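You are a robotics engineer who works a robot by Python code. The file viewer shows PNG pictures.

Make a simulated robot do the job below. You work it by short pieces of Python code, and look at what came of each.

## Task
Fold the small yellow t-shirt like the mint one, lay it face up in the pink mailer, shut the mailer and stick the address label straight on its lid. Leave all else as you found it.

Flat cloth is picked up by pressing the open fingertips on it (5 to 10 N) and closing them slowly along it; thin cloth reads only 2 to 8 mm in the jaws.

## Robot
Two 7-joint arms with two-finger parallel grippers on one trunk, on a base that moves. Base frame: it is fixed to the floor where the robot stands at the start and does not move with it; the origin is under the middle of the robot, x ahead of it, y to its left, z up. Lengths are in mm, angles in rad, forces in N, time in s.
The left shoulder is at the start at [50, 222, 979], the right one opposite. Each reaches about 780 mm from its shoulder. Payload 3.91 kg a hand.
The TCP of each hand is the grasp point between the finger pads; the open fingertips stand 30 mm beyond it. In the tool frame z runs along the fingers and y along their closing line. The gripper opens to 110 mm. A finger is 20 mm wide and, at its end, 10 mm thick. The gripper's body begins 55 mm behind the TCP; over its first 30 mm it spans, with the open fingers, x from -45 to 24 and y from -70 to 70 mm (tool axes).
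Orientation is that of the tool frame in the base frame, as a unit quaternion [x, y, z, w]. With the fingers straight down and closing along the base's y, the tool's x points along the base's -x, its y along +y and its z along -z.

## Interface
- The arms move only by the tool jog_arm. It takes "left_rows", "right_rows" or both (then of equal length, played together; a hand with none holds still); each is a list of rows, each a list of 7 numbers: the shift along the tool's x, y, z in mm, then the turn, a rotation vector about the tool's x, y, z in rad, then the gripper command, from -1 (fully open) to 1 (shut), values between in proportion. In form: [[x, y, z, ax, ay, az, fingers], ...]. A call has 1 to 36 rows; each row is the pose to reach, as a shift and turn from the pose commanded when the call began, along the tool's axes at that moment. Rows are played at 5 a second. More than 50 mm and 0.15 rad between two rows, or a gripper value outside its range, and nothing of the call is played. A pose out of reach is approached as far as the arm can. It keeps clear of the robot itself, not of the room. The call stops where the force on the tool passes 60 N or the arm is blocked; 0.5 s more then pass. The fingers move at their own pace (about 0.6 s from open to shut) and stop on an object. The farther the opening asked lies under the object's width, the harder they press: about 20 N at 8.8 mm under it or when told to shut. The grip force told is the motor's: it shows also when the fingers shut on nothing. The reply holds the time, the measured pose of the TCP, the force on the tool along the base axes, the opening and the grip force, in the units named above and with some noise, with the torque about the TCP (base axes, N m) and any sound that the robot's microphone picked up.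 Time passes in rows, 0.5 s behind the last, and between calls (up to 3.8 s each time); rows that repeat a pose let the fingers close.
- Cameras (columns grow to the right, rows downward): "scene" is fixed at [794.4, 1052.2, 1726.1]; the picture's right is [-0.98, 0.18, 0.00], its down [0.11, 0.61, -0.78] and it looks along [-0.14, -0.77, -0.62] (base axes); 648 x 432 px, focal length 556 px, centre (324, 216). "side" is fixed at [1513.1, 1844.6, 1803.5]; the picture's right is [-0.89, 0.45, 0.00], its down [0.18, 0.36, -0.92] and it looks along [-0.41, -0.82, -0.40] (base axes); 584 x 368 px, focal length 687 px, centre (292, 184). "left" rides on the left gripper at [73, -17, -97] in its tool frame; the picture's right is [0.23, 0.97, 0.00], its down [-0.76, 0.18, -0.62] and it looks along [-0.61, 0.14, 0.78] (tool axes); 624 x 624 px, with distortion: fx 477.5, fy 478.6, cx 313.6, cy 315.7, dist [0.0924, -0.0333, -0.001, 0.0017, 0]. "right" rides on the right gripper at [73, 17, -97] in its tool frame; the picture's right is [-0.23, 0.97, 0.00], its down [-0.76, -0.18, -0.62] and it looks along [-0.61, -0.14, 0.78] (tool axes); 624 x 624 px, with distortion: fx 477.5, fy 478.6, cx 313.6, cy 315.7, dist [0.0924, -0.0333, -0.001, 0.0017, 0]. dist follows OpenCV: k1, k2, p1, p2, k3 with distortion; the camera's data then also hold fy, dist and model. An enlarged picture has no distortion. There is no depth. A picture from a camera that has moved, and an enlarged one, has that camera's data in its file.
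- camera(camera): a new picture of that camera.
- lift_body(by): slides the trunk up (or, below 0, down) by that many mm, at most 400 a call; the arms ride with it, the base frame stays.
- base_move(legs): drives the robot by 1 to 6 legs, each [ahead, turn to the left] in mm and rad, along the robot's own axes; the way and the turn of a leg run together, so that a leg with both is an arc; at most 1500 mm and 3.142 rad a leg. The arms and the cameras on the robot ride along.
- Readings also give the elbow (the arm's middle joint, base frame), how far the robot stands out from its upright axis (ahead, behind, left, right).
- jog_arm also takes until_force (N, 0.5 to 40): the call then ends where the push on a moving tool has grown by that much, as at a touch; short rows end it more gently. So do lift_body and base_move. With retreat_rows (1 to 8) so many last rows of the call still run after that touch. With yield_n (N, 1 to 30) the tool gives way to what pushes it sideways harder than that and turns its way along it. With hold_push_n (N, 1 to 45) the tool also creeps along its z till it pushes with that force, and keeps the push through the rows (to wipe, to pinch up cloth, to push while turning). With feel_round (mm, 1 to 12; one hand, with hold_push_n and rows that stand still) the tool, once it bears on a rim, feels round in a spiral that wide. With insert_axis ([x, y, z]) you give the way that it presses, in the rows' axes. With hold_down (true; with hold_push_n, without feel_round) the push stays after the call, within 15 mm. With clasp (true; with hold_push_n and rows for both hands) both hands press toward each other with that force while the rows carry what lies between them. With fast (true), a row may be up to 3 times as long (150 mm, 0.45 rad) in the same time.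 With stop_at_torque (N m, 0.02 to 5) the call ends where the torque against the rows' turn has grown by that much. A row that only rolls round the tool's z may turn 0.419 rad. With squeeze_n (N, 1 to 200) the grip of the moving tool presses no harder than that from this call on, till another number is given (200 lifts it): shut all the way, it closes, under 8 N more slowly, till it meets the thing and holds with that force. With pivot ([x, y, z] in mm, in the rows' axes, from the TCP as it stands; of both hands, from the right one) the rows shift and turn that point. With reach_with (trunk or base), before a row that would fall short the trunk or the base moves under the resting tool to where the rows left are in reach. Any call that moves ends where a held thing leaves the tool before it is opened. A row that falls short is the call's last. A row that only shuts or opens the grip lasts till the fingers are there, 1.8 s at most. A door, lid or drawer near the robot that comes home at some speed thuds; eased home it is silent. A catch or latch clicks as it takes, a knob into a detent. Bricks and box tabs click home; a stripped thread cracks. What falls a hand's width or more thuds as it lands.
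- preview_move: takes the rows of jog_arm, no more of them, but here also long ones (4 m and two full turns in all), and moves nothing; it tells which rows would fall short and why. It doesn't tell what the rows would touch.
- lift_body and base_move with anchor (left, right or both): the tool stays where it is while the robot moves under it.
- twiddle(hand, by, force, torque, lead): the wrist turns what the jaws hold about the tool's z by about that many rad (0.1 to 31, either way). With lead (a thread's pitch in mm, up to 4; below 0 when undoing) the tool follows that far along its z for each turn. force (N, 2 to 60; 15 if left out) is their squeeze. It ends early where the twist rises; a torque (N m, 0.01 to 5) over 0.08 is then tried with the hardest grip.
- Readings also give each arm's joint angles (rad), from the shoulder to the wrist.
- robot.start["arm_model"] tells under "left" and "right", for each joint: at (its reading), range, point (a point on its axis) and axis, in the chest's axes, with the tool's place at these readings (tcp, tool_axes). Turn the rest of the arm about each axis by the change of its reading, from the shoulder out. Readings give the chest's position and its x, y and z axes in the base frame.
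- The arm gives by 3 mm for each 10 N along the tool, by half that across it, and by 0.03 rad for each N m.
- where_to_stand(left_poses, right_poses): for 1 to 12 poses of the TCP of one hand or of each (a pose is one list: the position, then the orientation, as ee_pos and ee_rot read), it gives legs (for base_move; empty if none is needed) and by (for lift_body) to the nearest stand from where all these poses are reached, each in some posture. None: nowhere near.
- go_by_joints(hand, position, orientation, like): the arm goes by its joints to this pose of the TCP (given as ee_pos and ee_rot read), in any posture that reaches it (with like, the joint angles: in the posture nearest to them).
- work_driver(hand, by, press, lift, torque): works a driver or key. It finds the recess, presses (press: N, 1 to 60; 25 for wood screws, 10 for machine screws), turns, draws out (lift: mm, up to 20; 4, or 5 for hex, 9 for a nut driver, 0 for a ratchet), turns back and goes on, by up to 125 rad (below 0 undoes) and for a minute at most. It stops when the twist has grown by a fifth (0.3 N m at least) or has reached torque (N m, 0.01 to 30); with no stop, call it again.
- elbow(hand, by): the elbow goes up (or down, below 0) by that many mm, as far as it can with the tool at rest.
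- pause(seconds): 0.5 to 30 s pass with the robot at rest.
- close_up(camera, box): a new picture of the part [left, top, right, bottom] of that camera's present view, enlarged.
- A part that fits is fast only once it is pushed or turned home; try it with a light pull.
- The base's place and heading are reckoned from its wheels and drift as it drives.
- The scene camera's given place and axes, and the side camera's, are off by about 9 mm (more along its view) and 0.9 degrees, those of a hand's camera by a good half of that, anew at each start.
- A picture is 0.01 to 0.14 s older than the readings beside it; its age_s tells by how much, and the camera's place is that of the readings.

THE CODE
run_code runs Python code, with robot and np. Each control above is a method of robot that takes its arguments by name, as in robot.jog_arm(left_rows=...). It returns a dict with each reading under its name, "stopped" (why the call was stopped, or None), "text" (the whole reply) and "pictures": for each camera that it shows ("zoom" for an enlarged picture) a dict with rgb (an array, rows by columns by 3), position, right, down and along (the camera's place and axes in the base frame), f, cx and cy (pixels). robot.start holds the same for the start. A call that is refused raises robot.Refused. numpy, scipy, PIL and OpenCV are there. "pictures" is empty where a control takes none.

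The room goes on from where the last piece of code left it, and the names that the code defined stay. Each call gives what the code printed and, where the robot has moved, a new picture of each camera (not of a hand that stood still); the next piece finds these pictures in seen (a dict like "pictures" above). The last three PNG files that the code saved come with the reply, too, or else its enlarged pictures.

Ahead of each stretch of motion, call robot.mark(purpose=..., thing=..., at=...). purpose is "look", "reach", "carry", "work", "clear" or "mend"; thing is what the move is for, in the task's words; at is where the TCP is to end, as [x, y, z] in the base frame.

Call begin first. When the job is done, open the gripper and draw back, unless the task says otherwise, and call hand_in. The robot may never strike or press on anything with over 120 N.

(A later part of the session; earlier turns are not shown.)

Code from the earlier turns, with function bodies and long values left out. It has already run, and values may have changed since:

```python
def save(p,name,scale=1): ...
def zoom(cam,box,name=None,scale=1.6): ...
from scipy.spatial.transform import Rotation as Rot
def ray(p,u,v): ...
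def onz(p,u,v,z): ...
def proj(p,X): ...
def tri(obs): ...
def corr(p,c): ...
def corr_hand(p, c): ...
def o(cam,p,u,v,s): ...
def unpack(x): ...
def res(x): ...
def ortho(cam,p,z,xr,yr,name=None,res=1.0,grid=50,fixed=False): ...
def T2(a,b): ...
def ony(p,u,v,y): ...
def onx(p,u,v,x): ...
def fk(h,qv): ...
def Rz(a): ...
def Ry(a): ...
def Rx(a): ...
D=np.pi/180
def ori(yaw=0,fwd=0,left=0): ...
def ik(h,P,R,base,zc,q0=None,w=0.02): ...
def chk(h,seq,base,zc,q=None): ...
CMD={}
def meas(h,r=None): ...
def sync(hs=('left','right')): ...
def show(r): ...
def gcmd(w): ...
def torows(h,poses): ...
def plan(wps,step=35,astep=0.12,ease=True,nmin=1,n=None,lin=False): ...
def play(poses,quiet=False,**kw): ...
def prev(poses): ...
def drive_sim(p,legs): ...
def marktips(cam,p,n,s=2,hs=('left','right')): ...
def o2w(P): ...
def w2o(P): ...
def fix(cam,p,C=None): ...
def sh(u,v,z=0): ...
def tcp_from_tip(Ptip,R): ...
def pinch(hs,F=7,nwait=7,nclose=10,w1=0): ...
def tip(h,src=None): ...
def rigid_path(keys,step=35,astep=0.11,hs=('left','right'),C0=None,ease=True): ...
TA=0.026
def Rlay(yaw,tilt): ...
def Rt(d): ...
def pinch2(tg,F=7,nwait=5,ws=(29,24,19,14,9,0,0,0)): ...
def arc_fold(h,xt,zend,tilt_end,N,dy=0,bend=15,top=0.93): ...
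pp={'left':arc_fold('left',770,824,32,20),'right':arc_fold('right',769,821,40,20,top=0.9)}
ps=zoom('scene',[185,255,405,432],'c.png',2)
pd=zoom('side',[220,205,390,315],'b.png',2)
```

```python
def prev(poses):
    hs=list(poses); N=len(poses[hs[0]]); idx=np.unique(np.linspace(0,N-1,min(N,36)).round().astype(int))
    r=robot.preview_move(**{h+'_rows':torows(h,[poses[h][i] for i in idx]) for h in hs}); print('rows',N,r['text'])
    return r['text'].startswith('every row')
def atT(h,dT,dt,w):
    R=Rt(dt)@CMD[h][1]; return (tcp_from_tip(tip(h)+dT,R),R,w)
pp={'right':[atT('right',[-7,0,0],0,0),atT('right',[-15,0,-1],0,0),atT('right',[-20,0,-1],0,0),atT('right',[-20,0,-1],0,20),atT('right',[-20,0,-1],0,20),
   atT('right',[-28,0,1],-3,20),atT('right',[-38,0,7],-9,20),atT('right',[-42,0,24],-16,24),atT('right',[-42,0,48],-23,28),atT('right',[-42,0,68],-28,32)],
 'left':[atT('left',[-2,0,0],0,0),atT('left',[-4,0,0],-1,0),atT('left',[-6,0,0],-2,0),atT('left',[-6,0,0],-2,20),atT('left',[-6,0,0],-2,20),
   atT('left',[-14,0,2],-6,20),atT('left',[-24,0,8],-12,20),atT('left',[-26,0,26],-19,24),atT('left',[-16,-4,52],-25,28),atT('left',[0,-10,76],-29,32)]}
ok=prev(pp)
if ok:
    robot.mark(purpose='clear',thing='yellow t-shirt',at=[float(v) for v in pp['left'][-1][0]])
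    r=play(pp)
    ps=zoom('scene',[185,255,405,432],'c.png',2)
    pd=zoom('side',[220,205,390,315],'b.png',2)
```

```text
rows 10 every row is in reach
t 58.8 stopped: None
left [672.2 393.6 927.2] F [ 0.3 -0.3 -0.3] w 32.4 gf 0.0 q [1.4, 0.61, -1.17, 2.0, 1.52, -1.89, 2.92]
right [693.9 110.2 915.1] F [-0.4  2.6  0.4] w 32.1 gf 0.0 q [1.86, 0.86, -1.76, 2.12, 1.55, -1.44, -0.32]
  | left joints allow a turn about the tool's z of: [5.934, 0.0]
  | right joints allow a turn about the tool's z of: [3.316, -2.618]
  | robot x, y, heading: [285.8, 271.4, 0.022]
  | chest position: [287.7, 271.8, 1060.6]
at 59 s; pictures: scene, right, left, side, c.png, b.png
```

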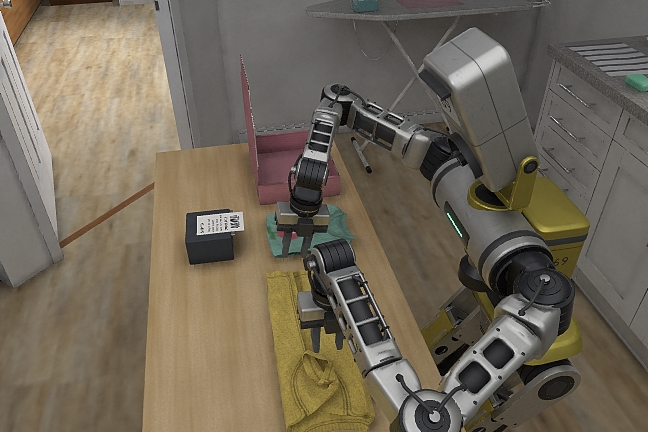

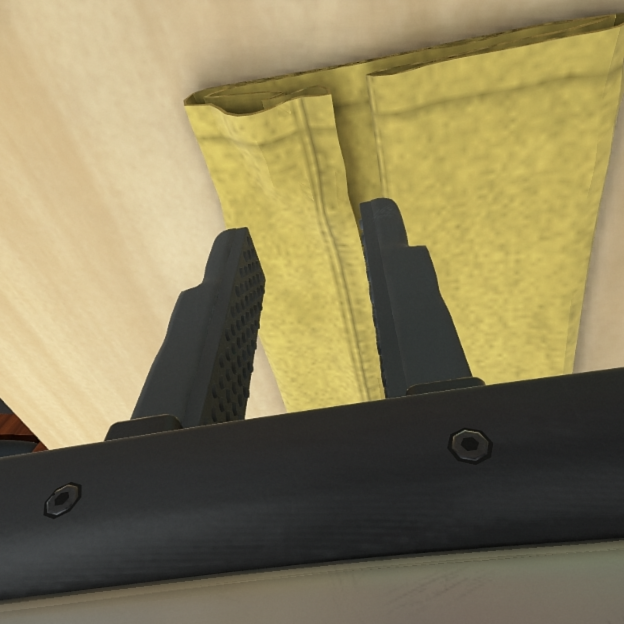

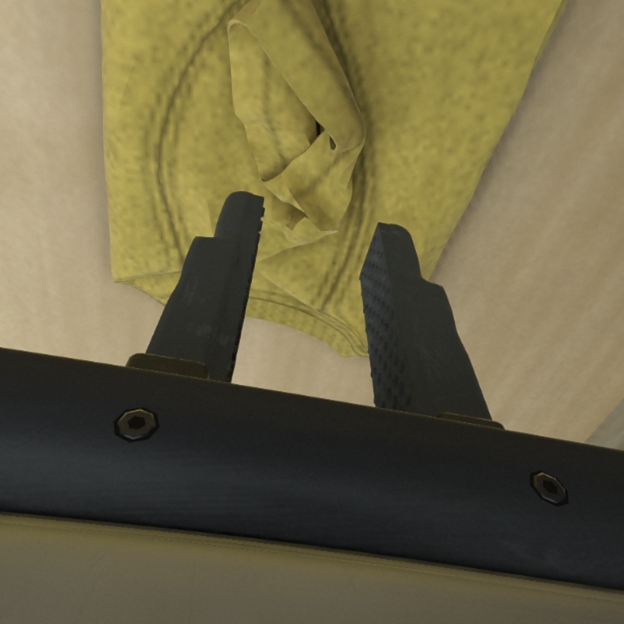

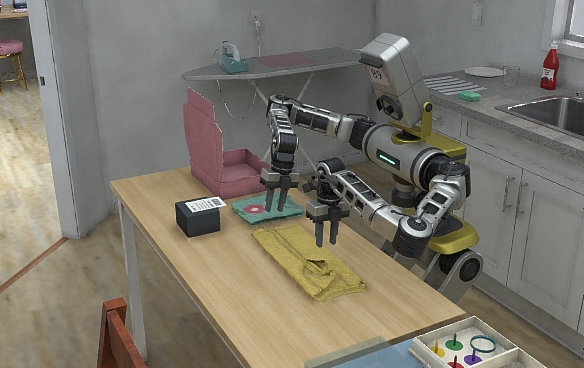

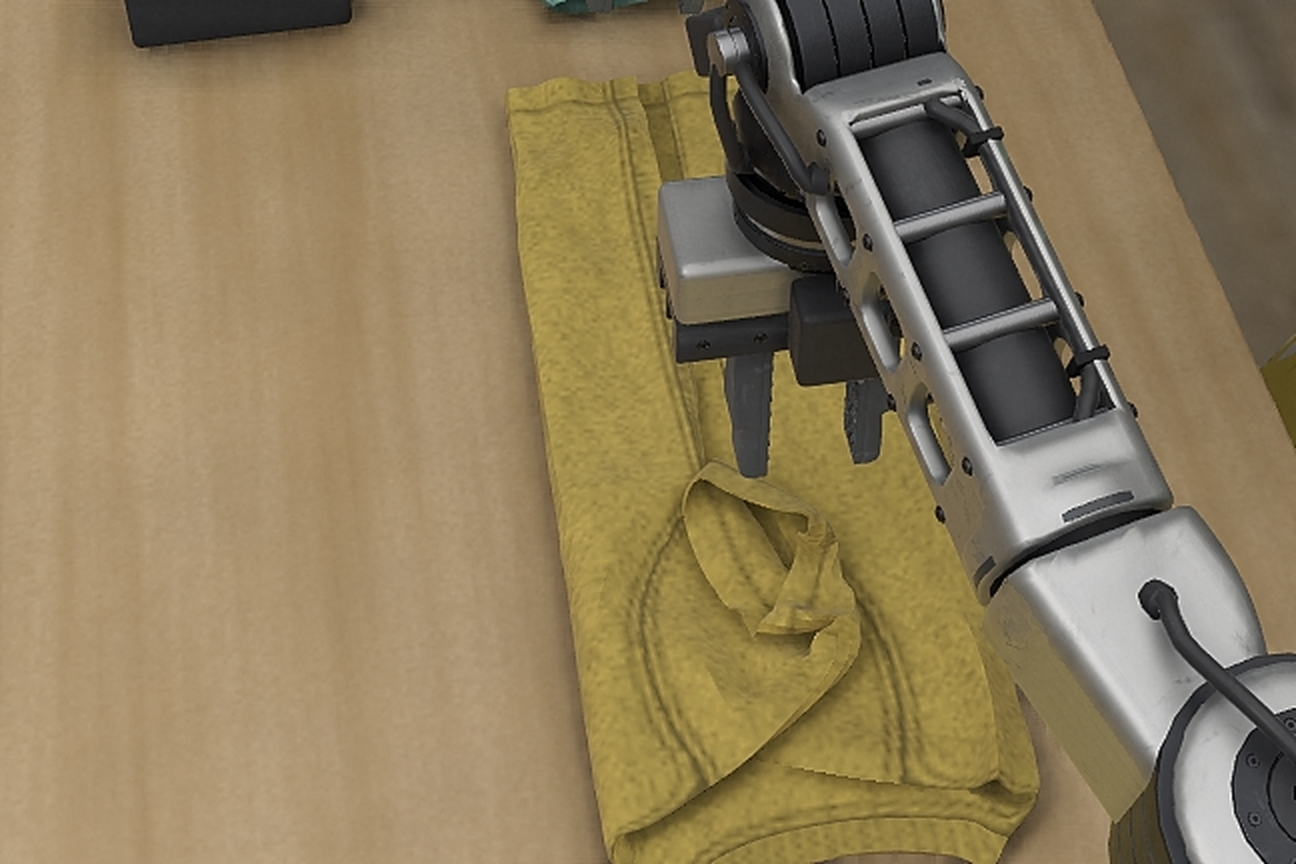

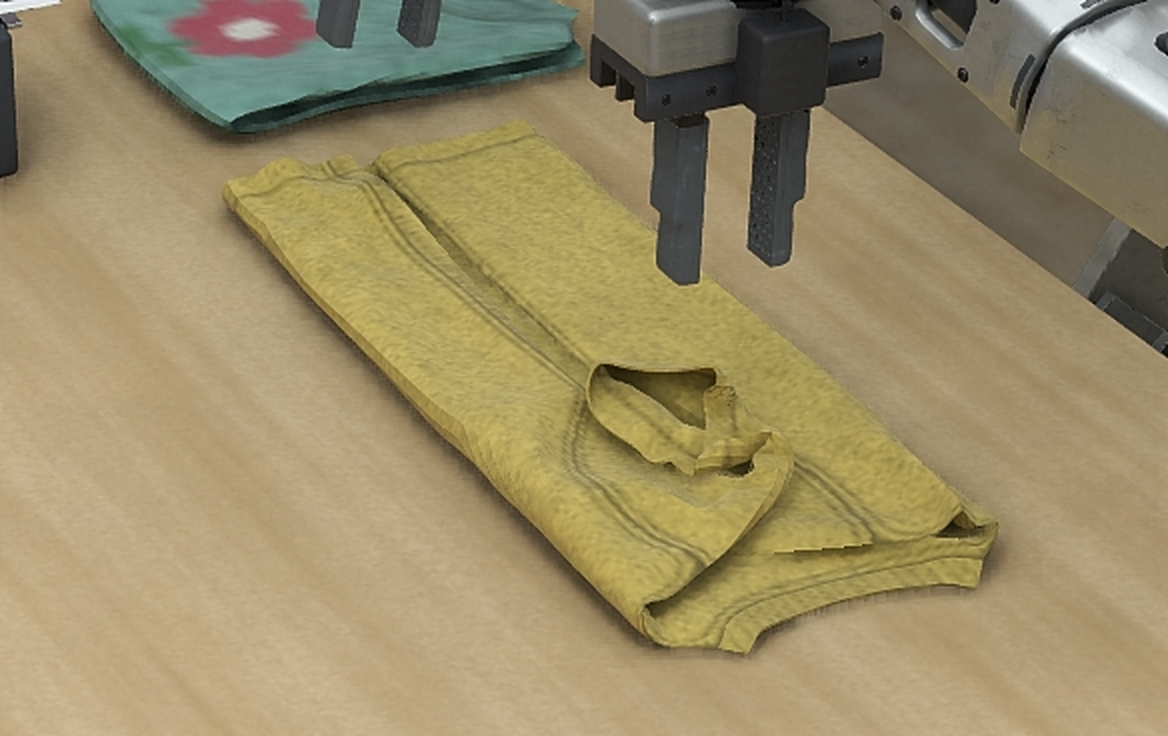

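```python
pl=zoom('left',[150,0,450,300],'a.png',1.5)
pc=zoom('scene',[280,335,350,405],'b.png',2)
pe=zoom('side',[290,245,350,290],'c.png',2)
```

```text
at 59 s; pictures: a.png, b.png, c.png
```

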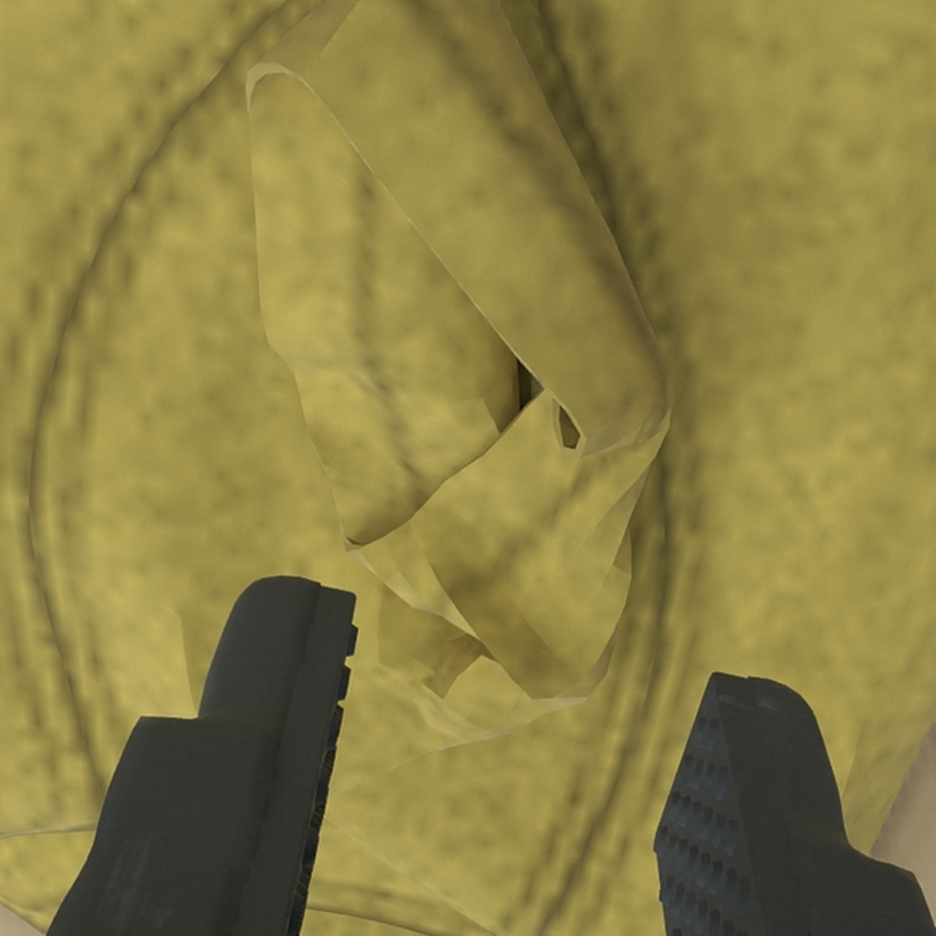

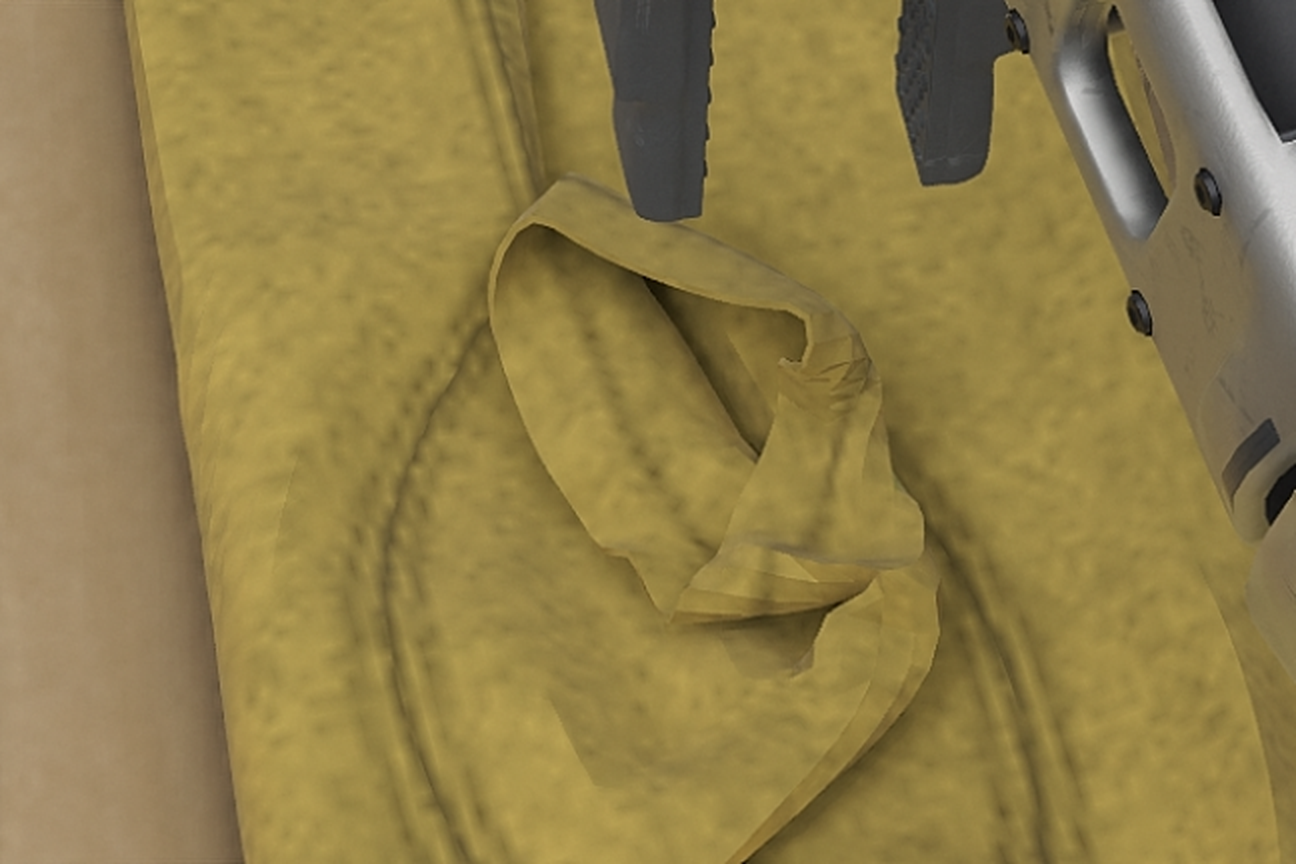

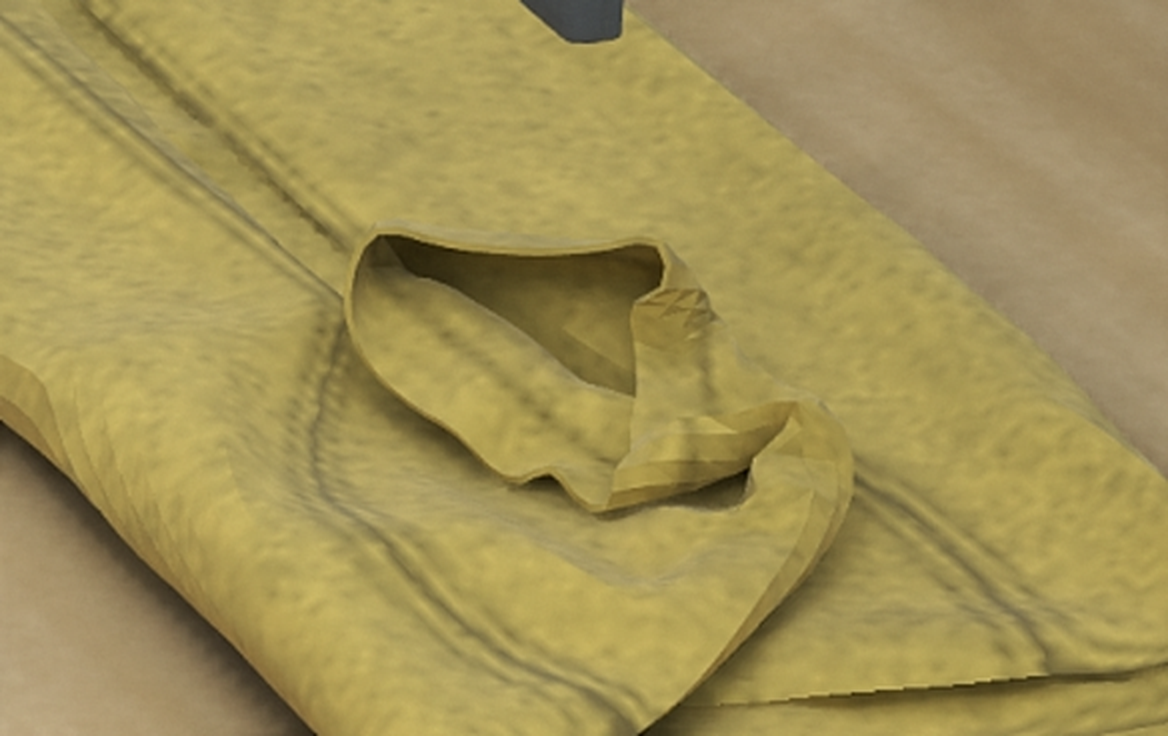

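```python
fl=fix('left',pl); fc=fix('scene',pc); fe=fix('side',pe)
def T3(a,b,c):
    ob=[]
    if a: ob.append((fl,a[0]/1.5,a[1]/1.5))
    if b: ob.append((fc,b[0]/2,b[1]/2))
    if c: ob.append((fe,c[0]/2,c[1]/2))
    return tri(ob)
print('tipcorner',T3((347,545),(672,620),(600,510)))
print('cuff top R',T3((275,68),(530,224),(378,234)))
print('cuff top mid',T3((580,445),(805,315),(660,245)))
print('cuff notch',T3((285,365),(615,552),(545,477)))
print('seam',T3((30,480),(385,580),(315,470)))
print('dent',T3((445,693),(795,673),(742,508)))
print('near bend',T3((580,700),(930,570),(815,405)))
```

```text
tipcorner (array([698. , 415.6, 815.3]), [0.5, 0.5, 0.3])
cuff top R (array([711.3, 355.4, 841.5]), [3.6, 1.4, 2.4])
cuff top mid (array([670.6, 383.8, 843.3]), [1.6, 0.2, 1.5])
cuff notch (array([705.1, 397.3, 812.3]), [7.7, 2.3, 6.1])
seam (array([743.2, 409.5, 831. ]), [3.3, 2.3, 5.4])
dent (array([680.2, 432.4, 820.1]), [0.8, 1.0, 0.2])
near bend (array([659.7, 423.3, 829.3]), [0.8, 1.7, 1.1])
at 59 s; pictures: none, as the robot has not moved
```

```python
qR=fix('right',seen['right'])
print(onz(qR,185,104,808),onz(qR,620,20,806),onz(qR,331,96,809),onz(qR,369,75,806))
def W(T,R,w): return (tcp_from_tip(T,R),R,w)
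R00=Rz(TA)@ori(0,0); RN=Rz(TA)@ori(0,22)
wp={'left':[W([715,392,885],Rz(TA)@ori(45,0),30),W([738,390,845],R00,26),W([732,390,815],R00,26),W([712,390,811],R00,26),W([660,390,810],R00,26),W([622,390,810],R00,26),W([612,386,822],R00,26),W([630,365,880],R00,30)],
    'right':[W([675,108,892],Rz(TA)@ori(45,14),32),W([645,106,890],Rz(TA)@ori(8,20),36),W([632,105,884],RN,40)]+[W([624,104,878],RN,40)]*5}
pp=plan(wp,step=16,astep=.14)
if prev(pp):
    robot.mark(purpose='work',thing='yellow t-shirt',at=[622,390,840])
    r=play(pp)
    ps=zoom('scene',[185,255,405,432],'c.png',2)
    pd=zoom('side',[220,205,390,315],'b.png',2)
```

```text
[767.9  84.1 808. ] [607.9  83.  806. ] [704.7  89.4 809. ] [689.5  85.1 806. ]
rows 29 right hand would fall short: row 16, 17, 18, 19, 20, 21, 22, 23, 24, 25, 26, 27, 28, 29 (row 16: joint 4 at its end (1 is at the shoulder); short by 10.0 mm and 0.017 rad; the last pose is in reach with the trunk moved by -50.0 mm; with reach_with the robot looks for a place from which the rows are in reach)
at 59 s; pictures: scene, side
```

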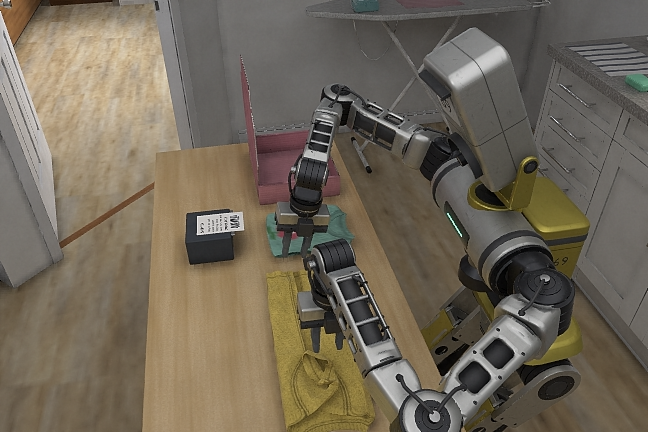

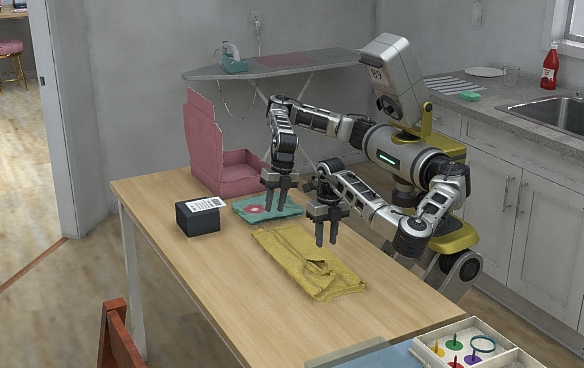

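```python
RN=Rz(TA)@ori(0,15)
wp['right']=[W([675,108,892],Rz(TA)@ori(45,12),32),W([645,106,890],Rz(TA)@ori(8,15),36),W([632,105,884],RN,40)]+[W([626,104,878],RN,40)]*5
pp=plan(wp,step=16,astep=.14)
if prev(pp):
    robot.mark(purpose='work',thing='yellow t-shirt',at=[622,390,840])
    r=play(pp)
    ps=zoom('scene',[185,255,405,432],'c.png',2)
    pd=zoom('side',[220,205,390,315],'b.png',2)
```

```text
rows 29 every row is in reach
t 65.1 stopped: None
left [629.9 364.9 906.7] F [0.3 0.  0. ] w 29.4 gf 0.0 q [1.48, 0.57, -1.35, 2.09, 1.6, -1.76, 1.52]
right [618.8 103.7 904.2] F [-0.1  1.1 -0.9] w 39.9 gf 0.0 q [1.86, 0.98, -1.76, 2.45, 1.47, -1.46, 1.48]
  | left joints allow a turn about the tool's z of: [4.538, -1.396]
  | right joints allow a turn about the tool's z of: [1.396, -4.363]
  | robot x, y, heading: [285.9, 271.4, 0.022]
  | chest position: [287.8, 271.8, 1061.2]
at 65 s; pictures: scene, right, left, side, c.png, b.png
```

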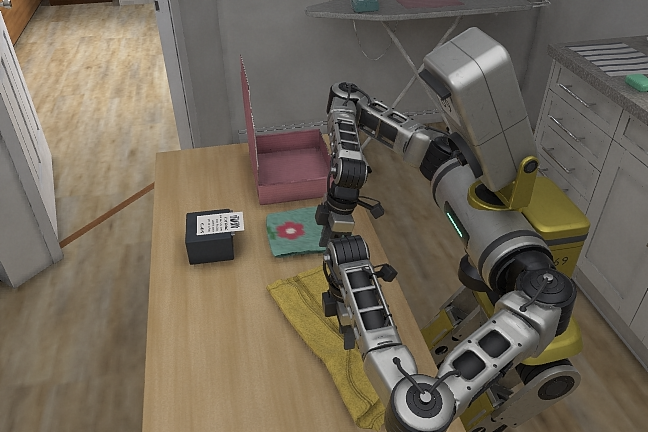

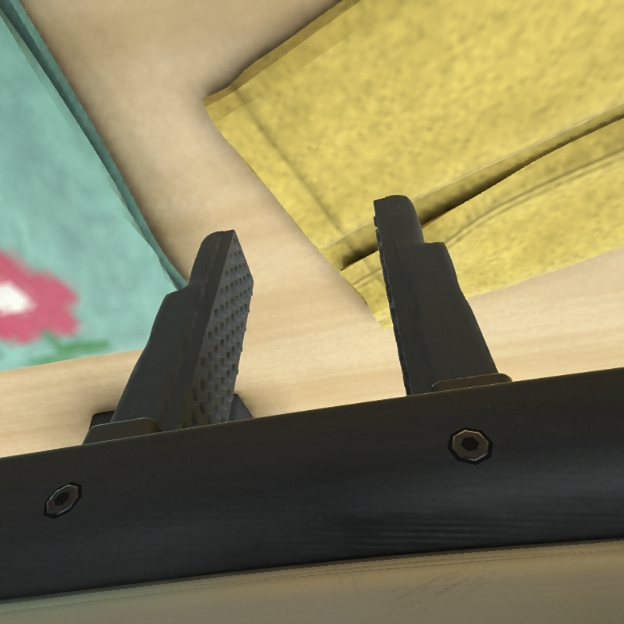

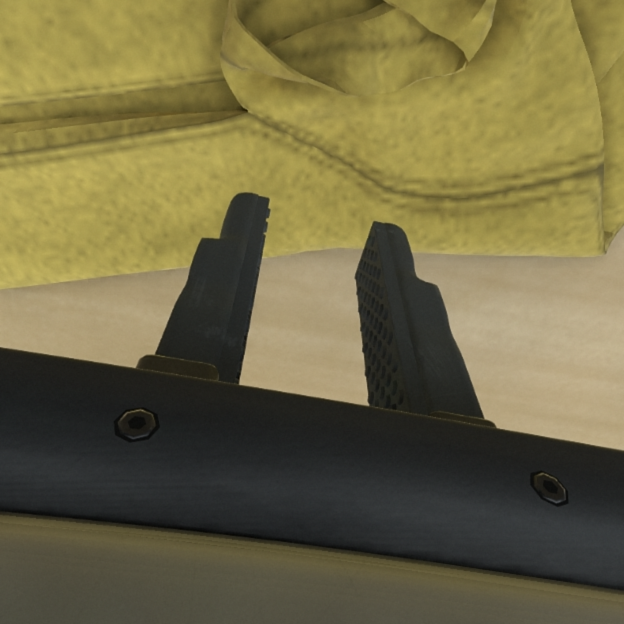

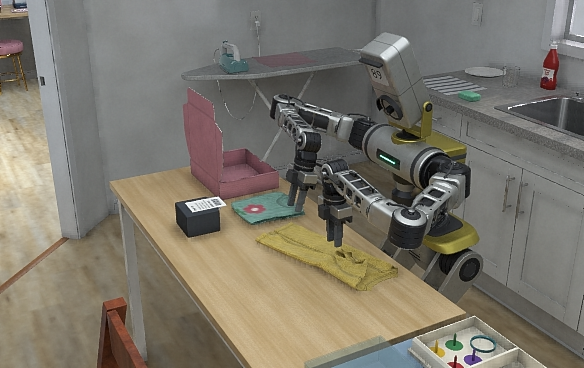

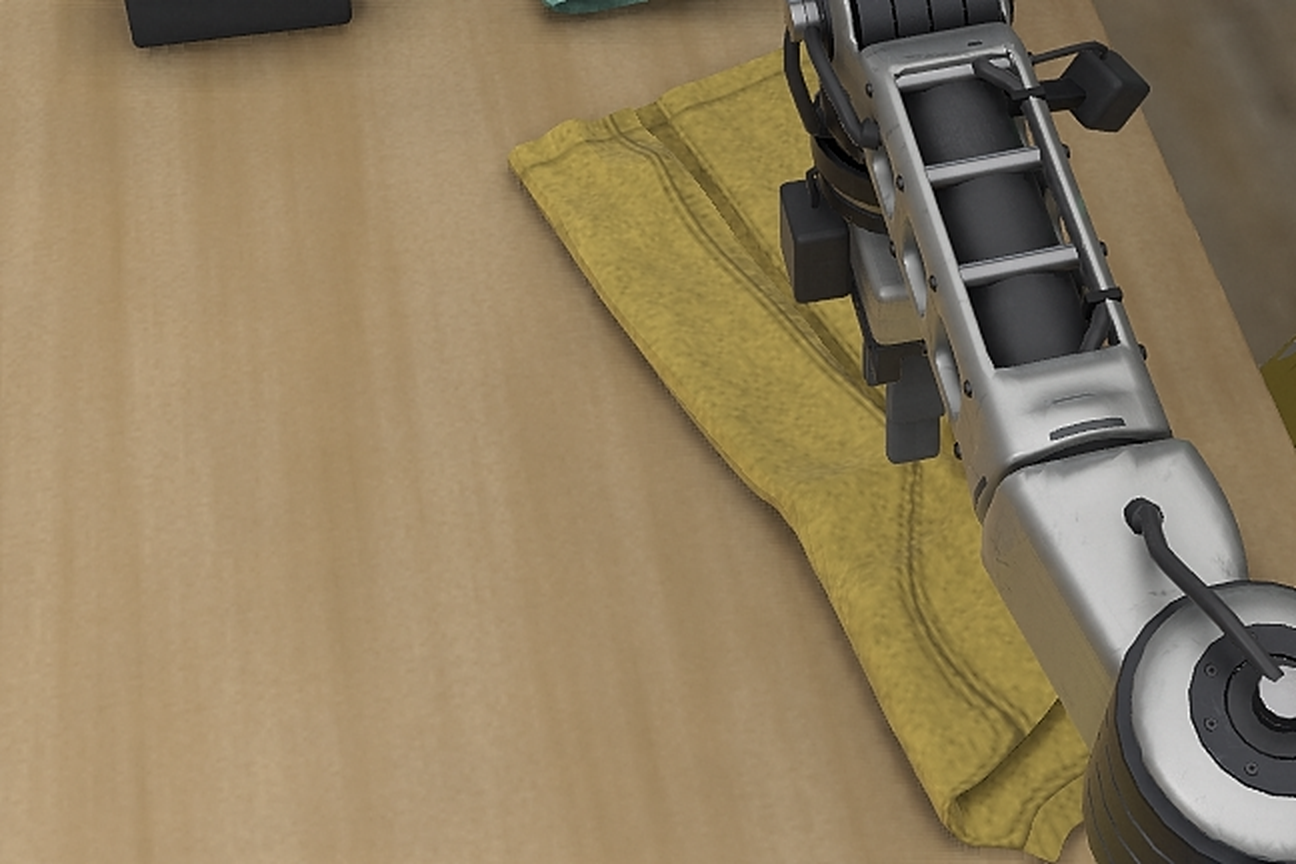

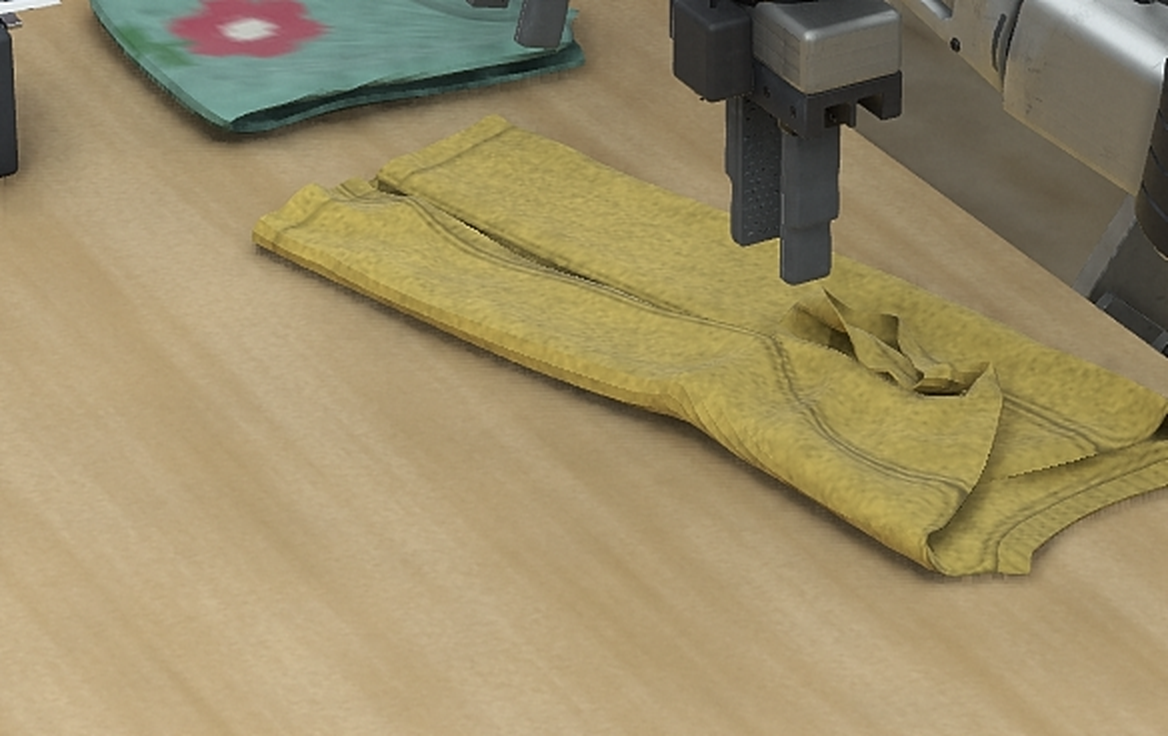

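```python
pd=zoom('side',[240,205,410,315],'c.png',2)
ortho('scene',ps,808,(450,850),(30,600),'a.png',res=.5,grid=25)
ortho('side',pd,808,(450,850),(30,600),'b.png',res=.5,grid=25)
```

```text
at 65 s; pictures: c.png, a.png, b.png
```

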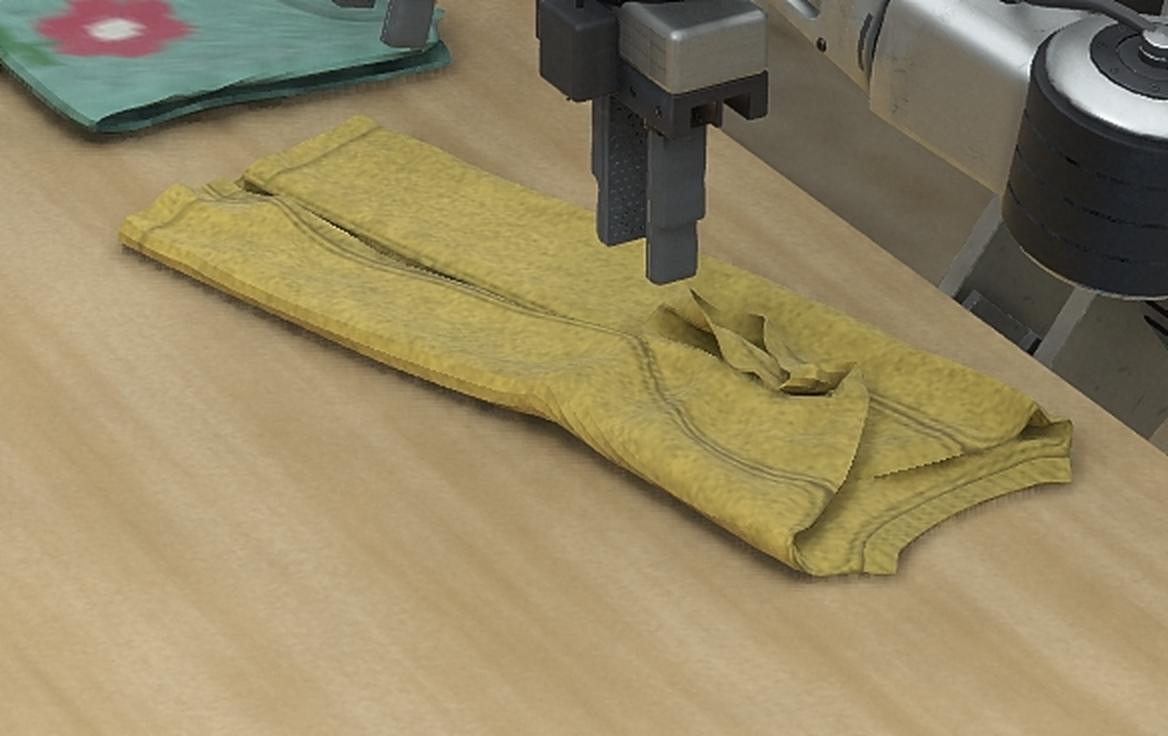

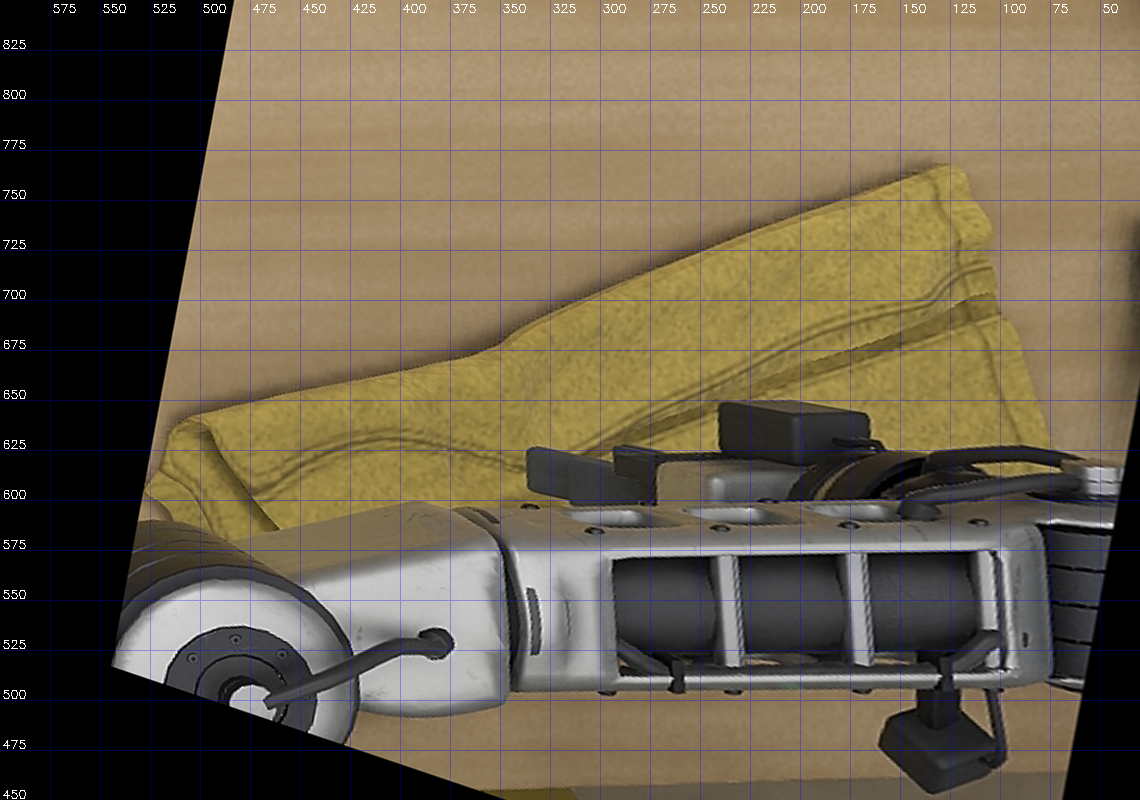

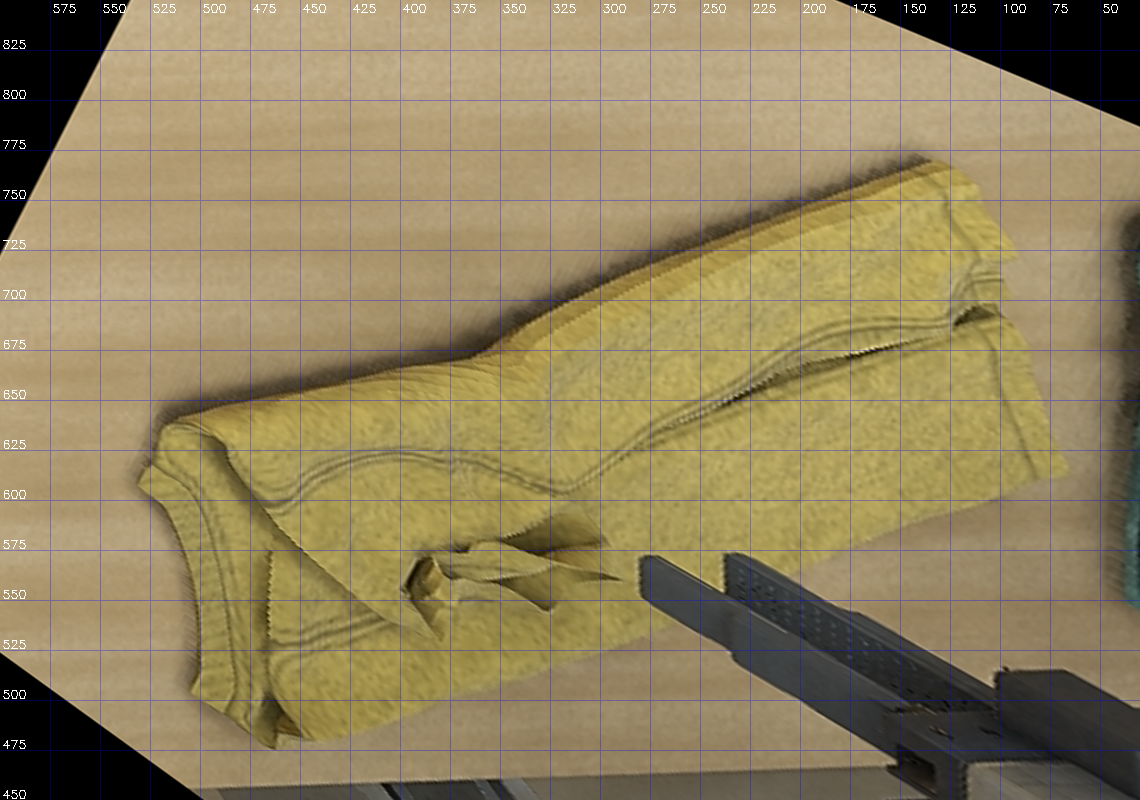

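```python
pl=zoom('left',[190,0,590,400],'a.png',1.5)
pe=zoom('side',[320,238,380,283],'c.png',2)
ortho('left',robot.camera(camera='left')['pictures']['left'],818,(500,720),(260,540),'b.png',res=.3,grid=20)
```

```text
at 65 s; pictures: a.png, c.png, b.png
```

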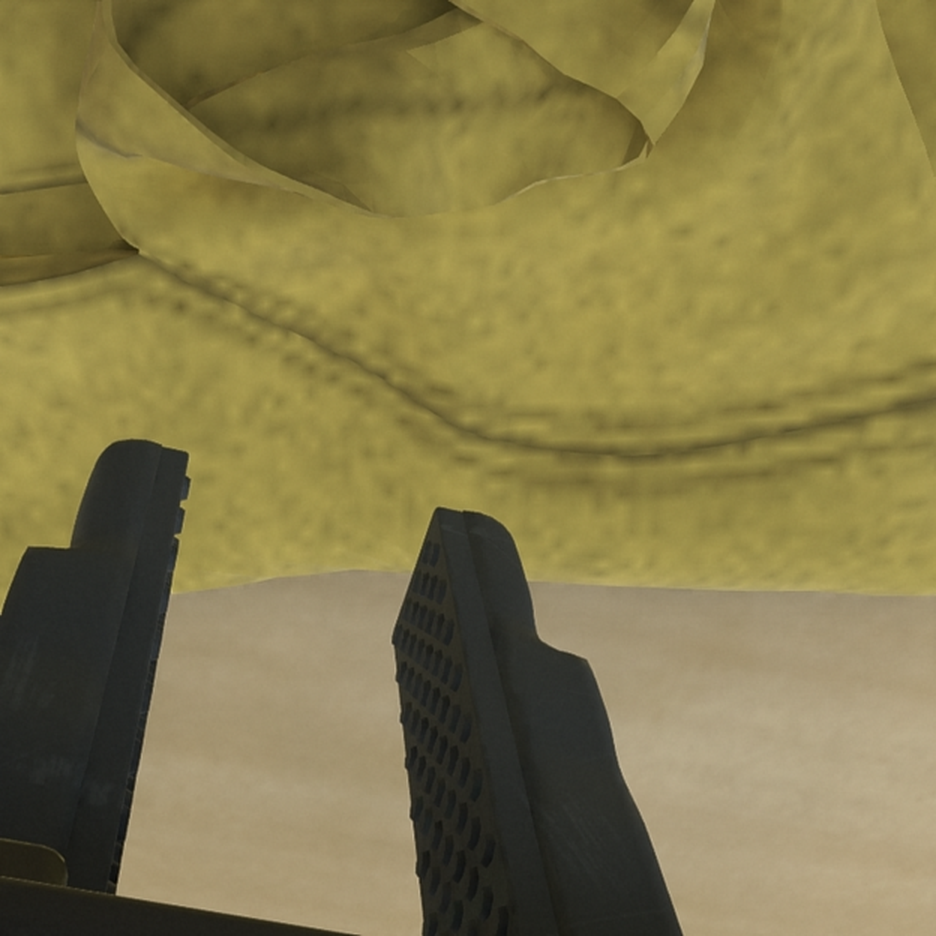

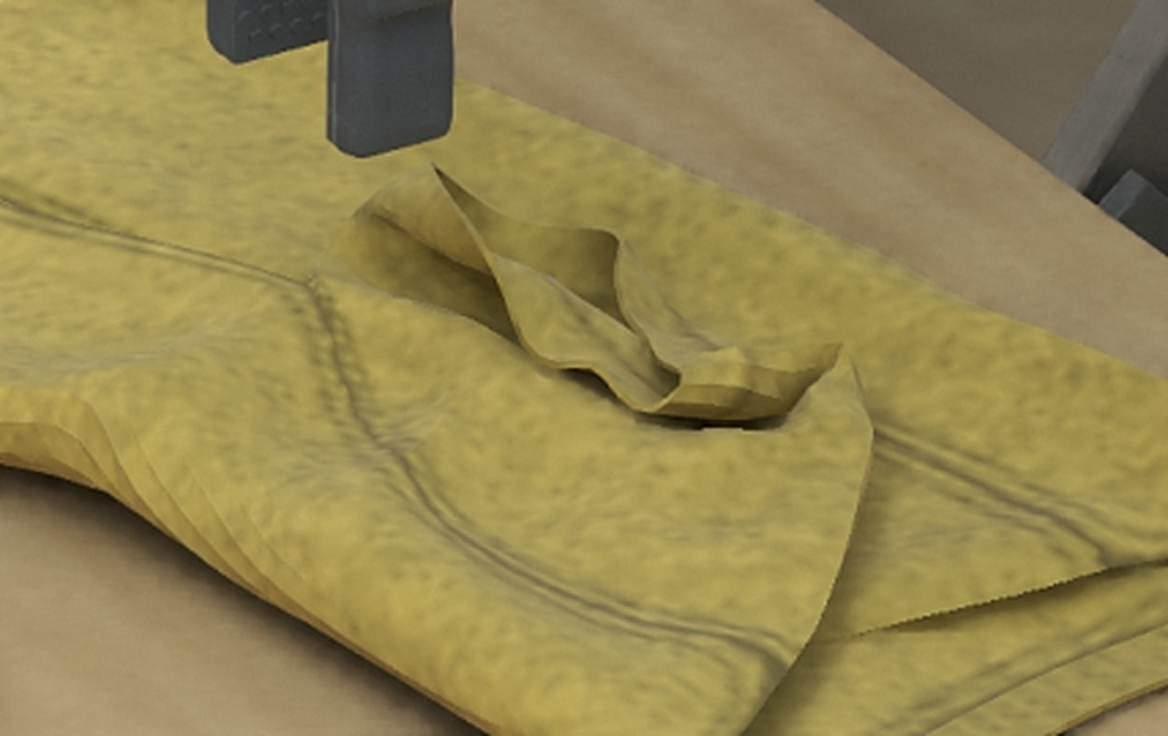

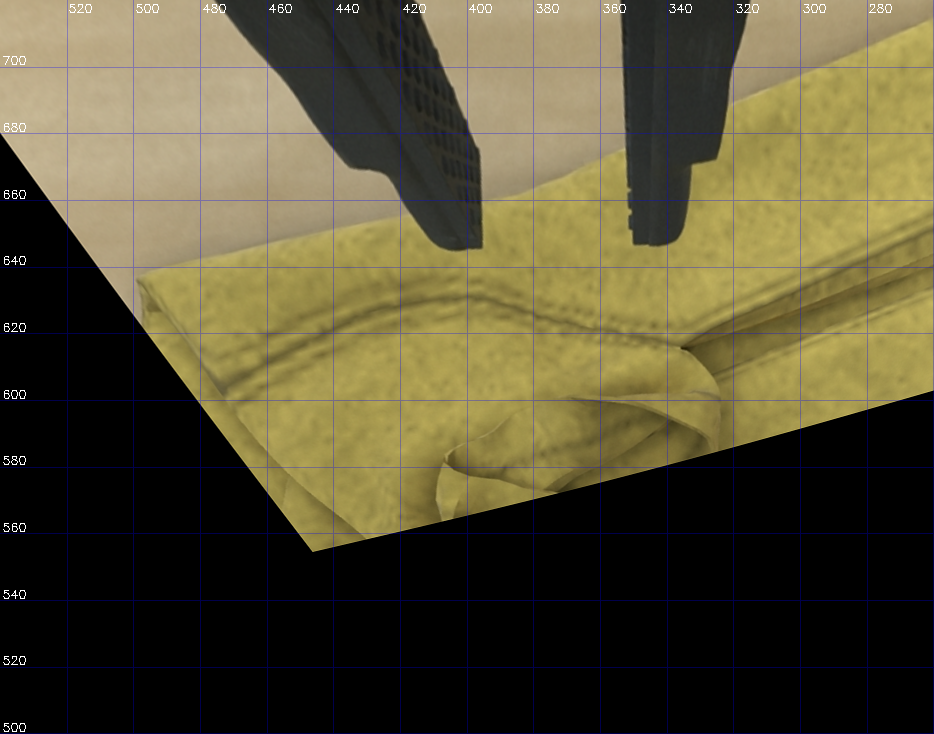

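```python
aS=19*D; eS=np.array([np.cos(aS),np.sin(aS),0]); nS=np.array([-np.sin(aS),np.cos(aS),0])
def Rsp(phi): return Rot.from_rotvec(nS*phi).as_matrix()@ori(-71)
def pinpose(Pp,w,phi): 
    R=Rsp(phi); return (np.array(Pp,float)-R@[0,w/2+5,30],R,w)
pp=plan({'left':[pinpose([627,387,862],0,7*D),pinpose([627,388,816],0,7*D)]},step=20,astep=.14)
if prev(pp):
    robot.mark(purpose='mend',thing='yellow t-shirt',at=[float(v) for v in pp['left'][-1][0]])
    r=play(pp,quiet=True)
    P,R=CMD['left']
    r=play({'left':[(P,R,0)]*8},hold_push_n=5)
    pe=zoom('side',[300,228,400,303],'c.png',2)
```

```text
rows 14 every row is in reach
t 70.3 stopped: None
left [625.1 387.5 838.6] F [ 0.3 -0.5  1.3] w 0.0 gf 15.3 q [1.3, 0.67, -1.39, 2.07, 1.52, -1.67, 0.13]
right [618.8 103.6 904.2] F [ 0.1  1.4 -0.7] w 39.9 gf 0.0 q [1.86, 0.98, -1.76, 2.45, 1.46, -1.46, 1.48]
  | left_mean force: [0.29, -0.16, 2.15]
  | right_mean force: [0.05, 1.44, -0.8]
  | left joints allow a turn about the tool's z of: [3.142, -2.793]
  | robot x, y, heading: [285.9, 271.4, 0.022]
  | chest position: [287.8, 271.8, 1061.6]
at 70 s; pictures: scene, left, side, c.png
```

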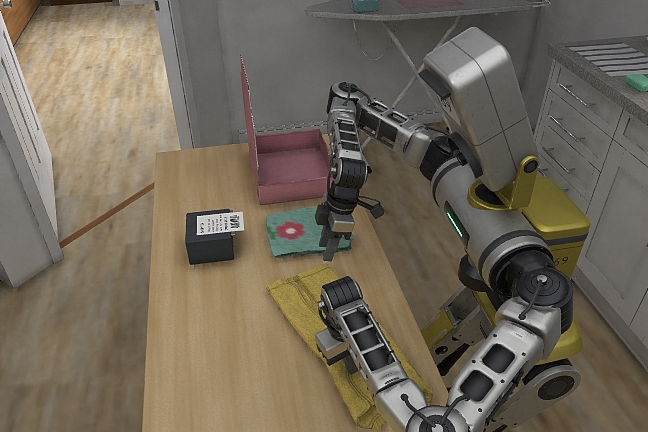

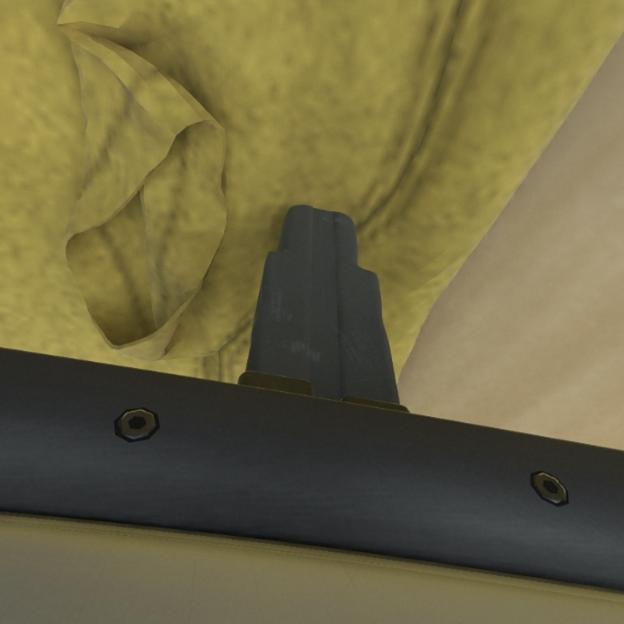

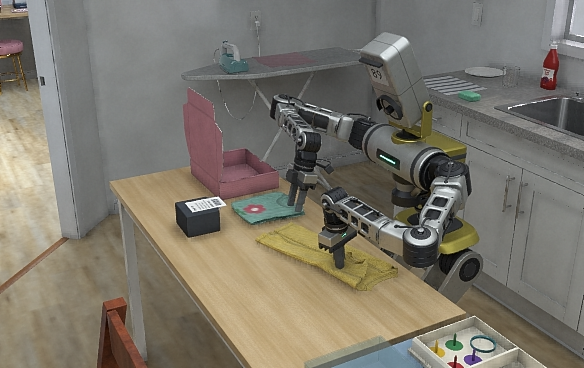

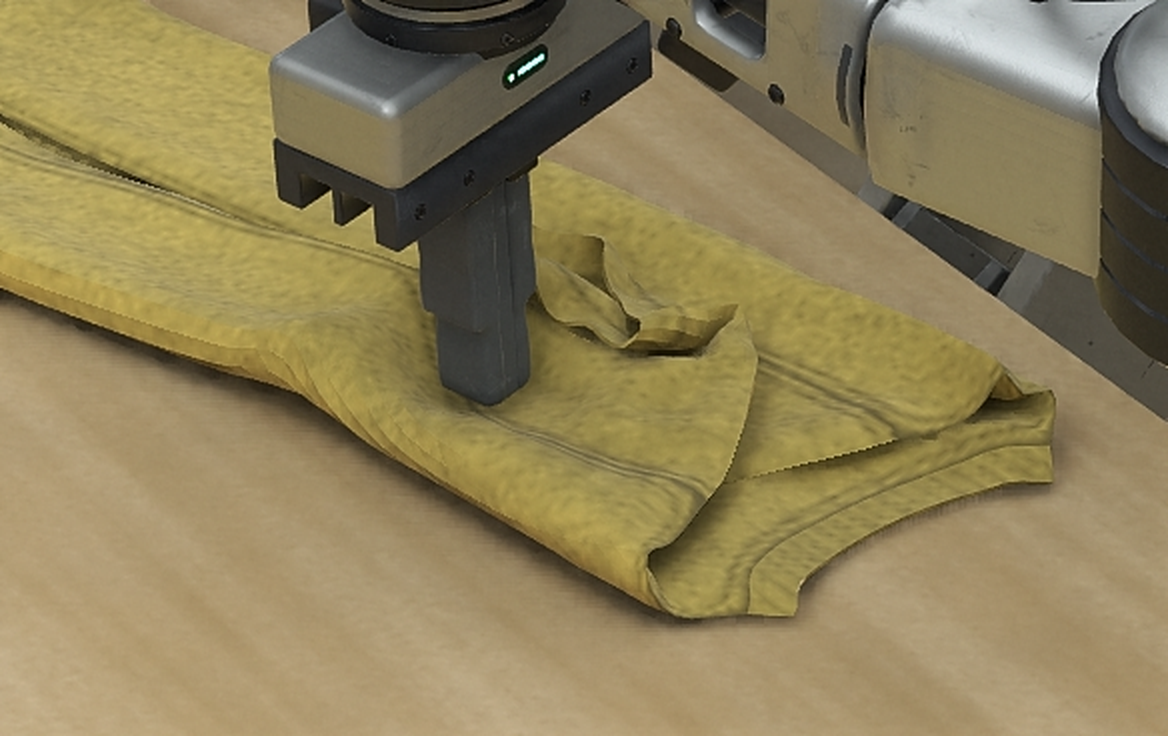

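```python
P,R=CMD['left']; Pp=P+R@[0,5,30]; print(Pp)
Pp=Pp+[0,0,-2.0]
rows=[pinpose(Pp,0,7*D)]*2
for w in (8,16,24,32,40,48,56,64,72,80,88,95,95):
    rows.append(pinpose(Pp,w,min(7*D,np.arcsin(4.5/(w+10)))))
pp={'left':rows}
if prev(pp):
    robot.mark(purpose='mend',thing='yellow t-shirt',at=[float(v) for v in pp['left'][-1][0]])
    r=play(pp)
    pe=zoom('side',[300,228,410,303],'c.png',2)
```

```text
[626.1 388.  808.2]
rows 15 every row is in reach
t 73.5 stopped: None
left [577.  371.5 838.4] F [ 0.6 -0.5  1.7] w 95.1 gf 0.5 q [1.29, 0.63, -1.42, 2.28, 1.42, -1.69, 0.36]
right [618.8 103.6 904.3] F [ 0.   1.5 -0.8] w 39.9 gf 0.1 q [1.86, 0.98, -1.76, 2.45, 1.46, -1.46, 1.48]
  | left joints allow a turn about the tool's z of: [3.316, -2.618]
  | robot x, y, heading: [285.9, 271.4, 0.022]
  | chest position: [287.7, 271.8, 1061.6]
at 74 s; pictures: scene, left, side, c.png
```

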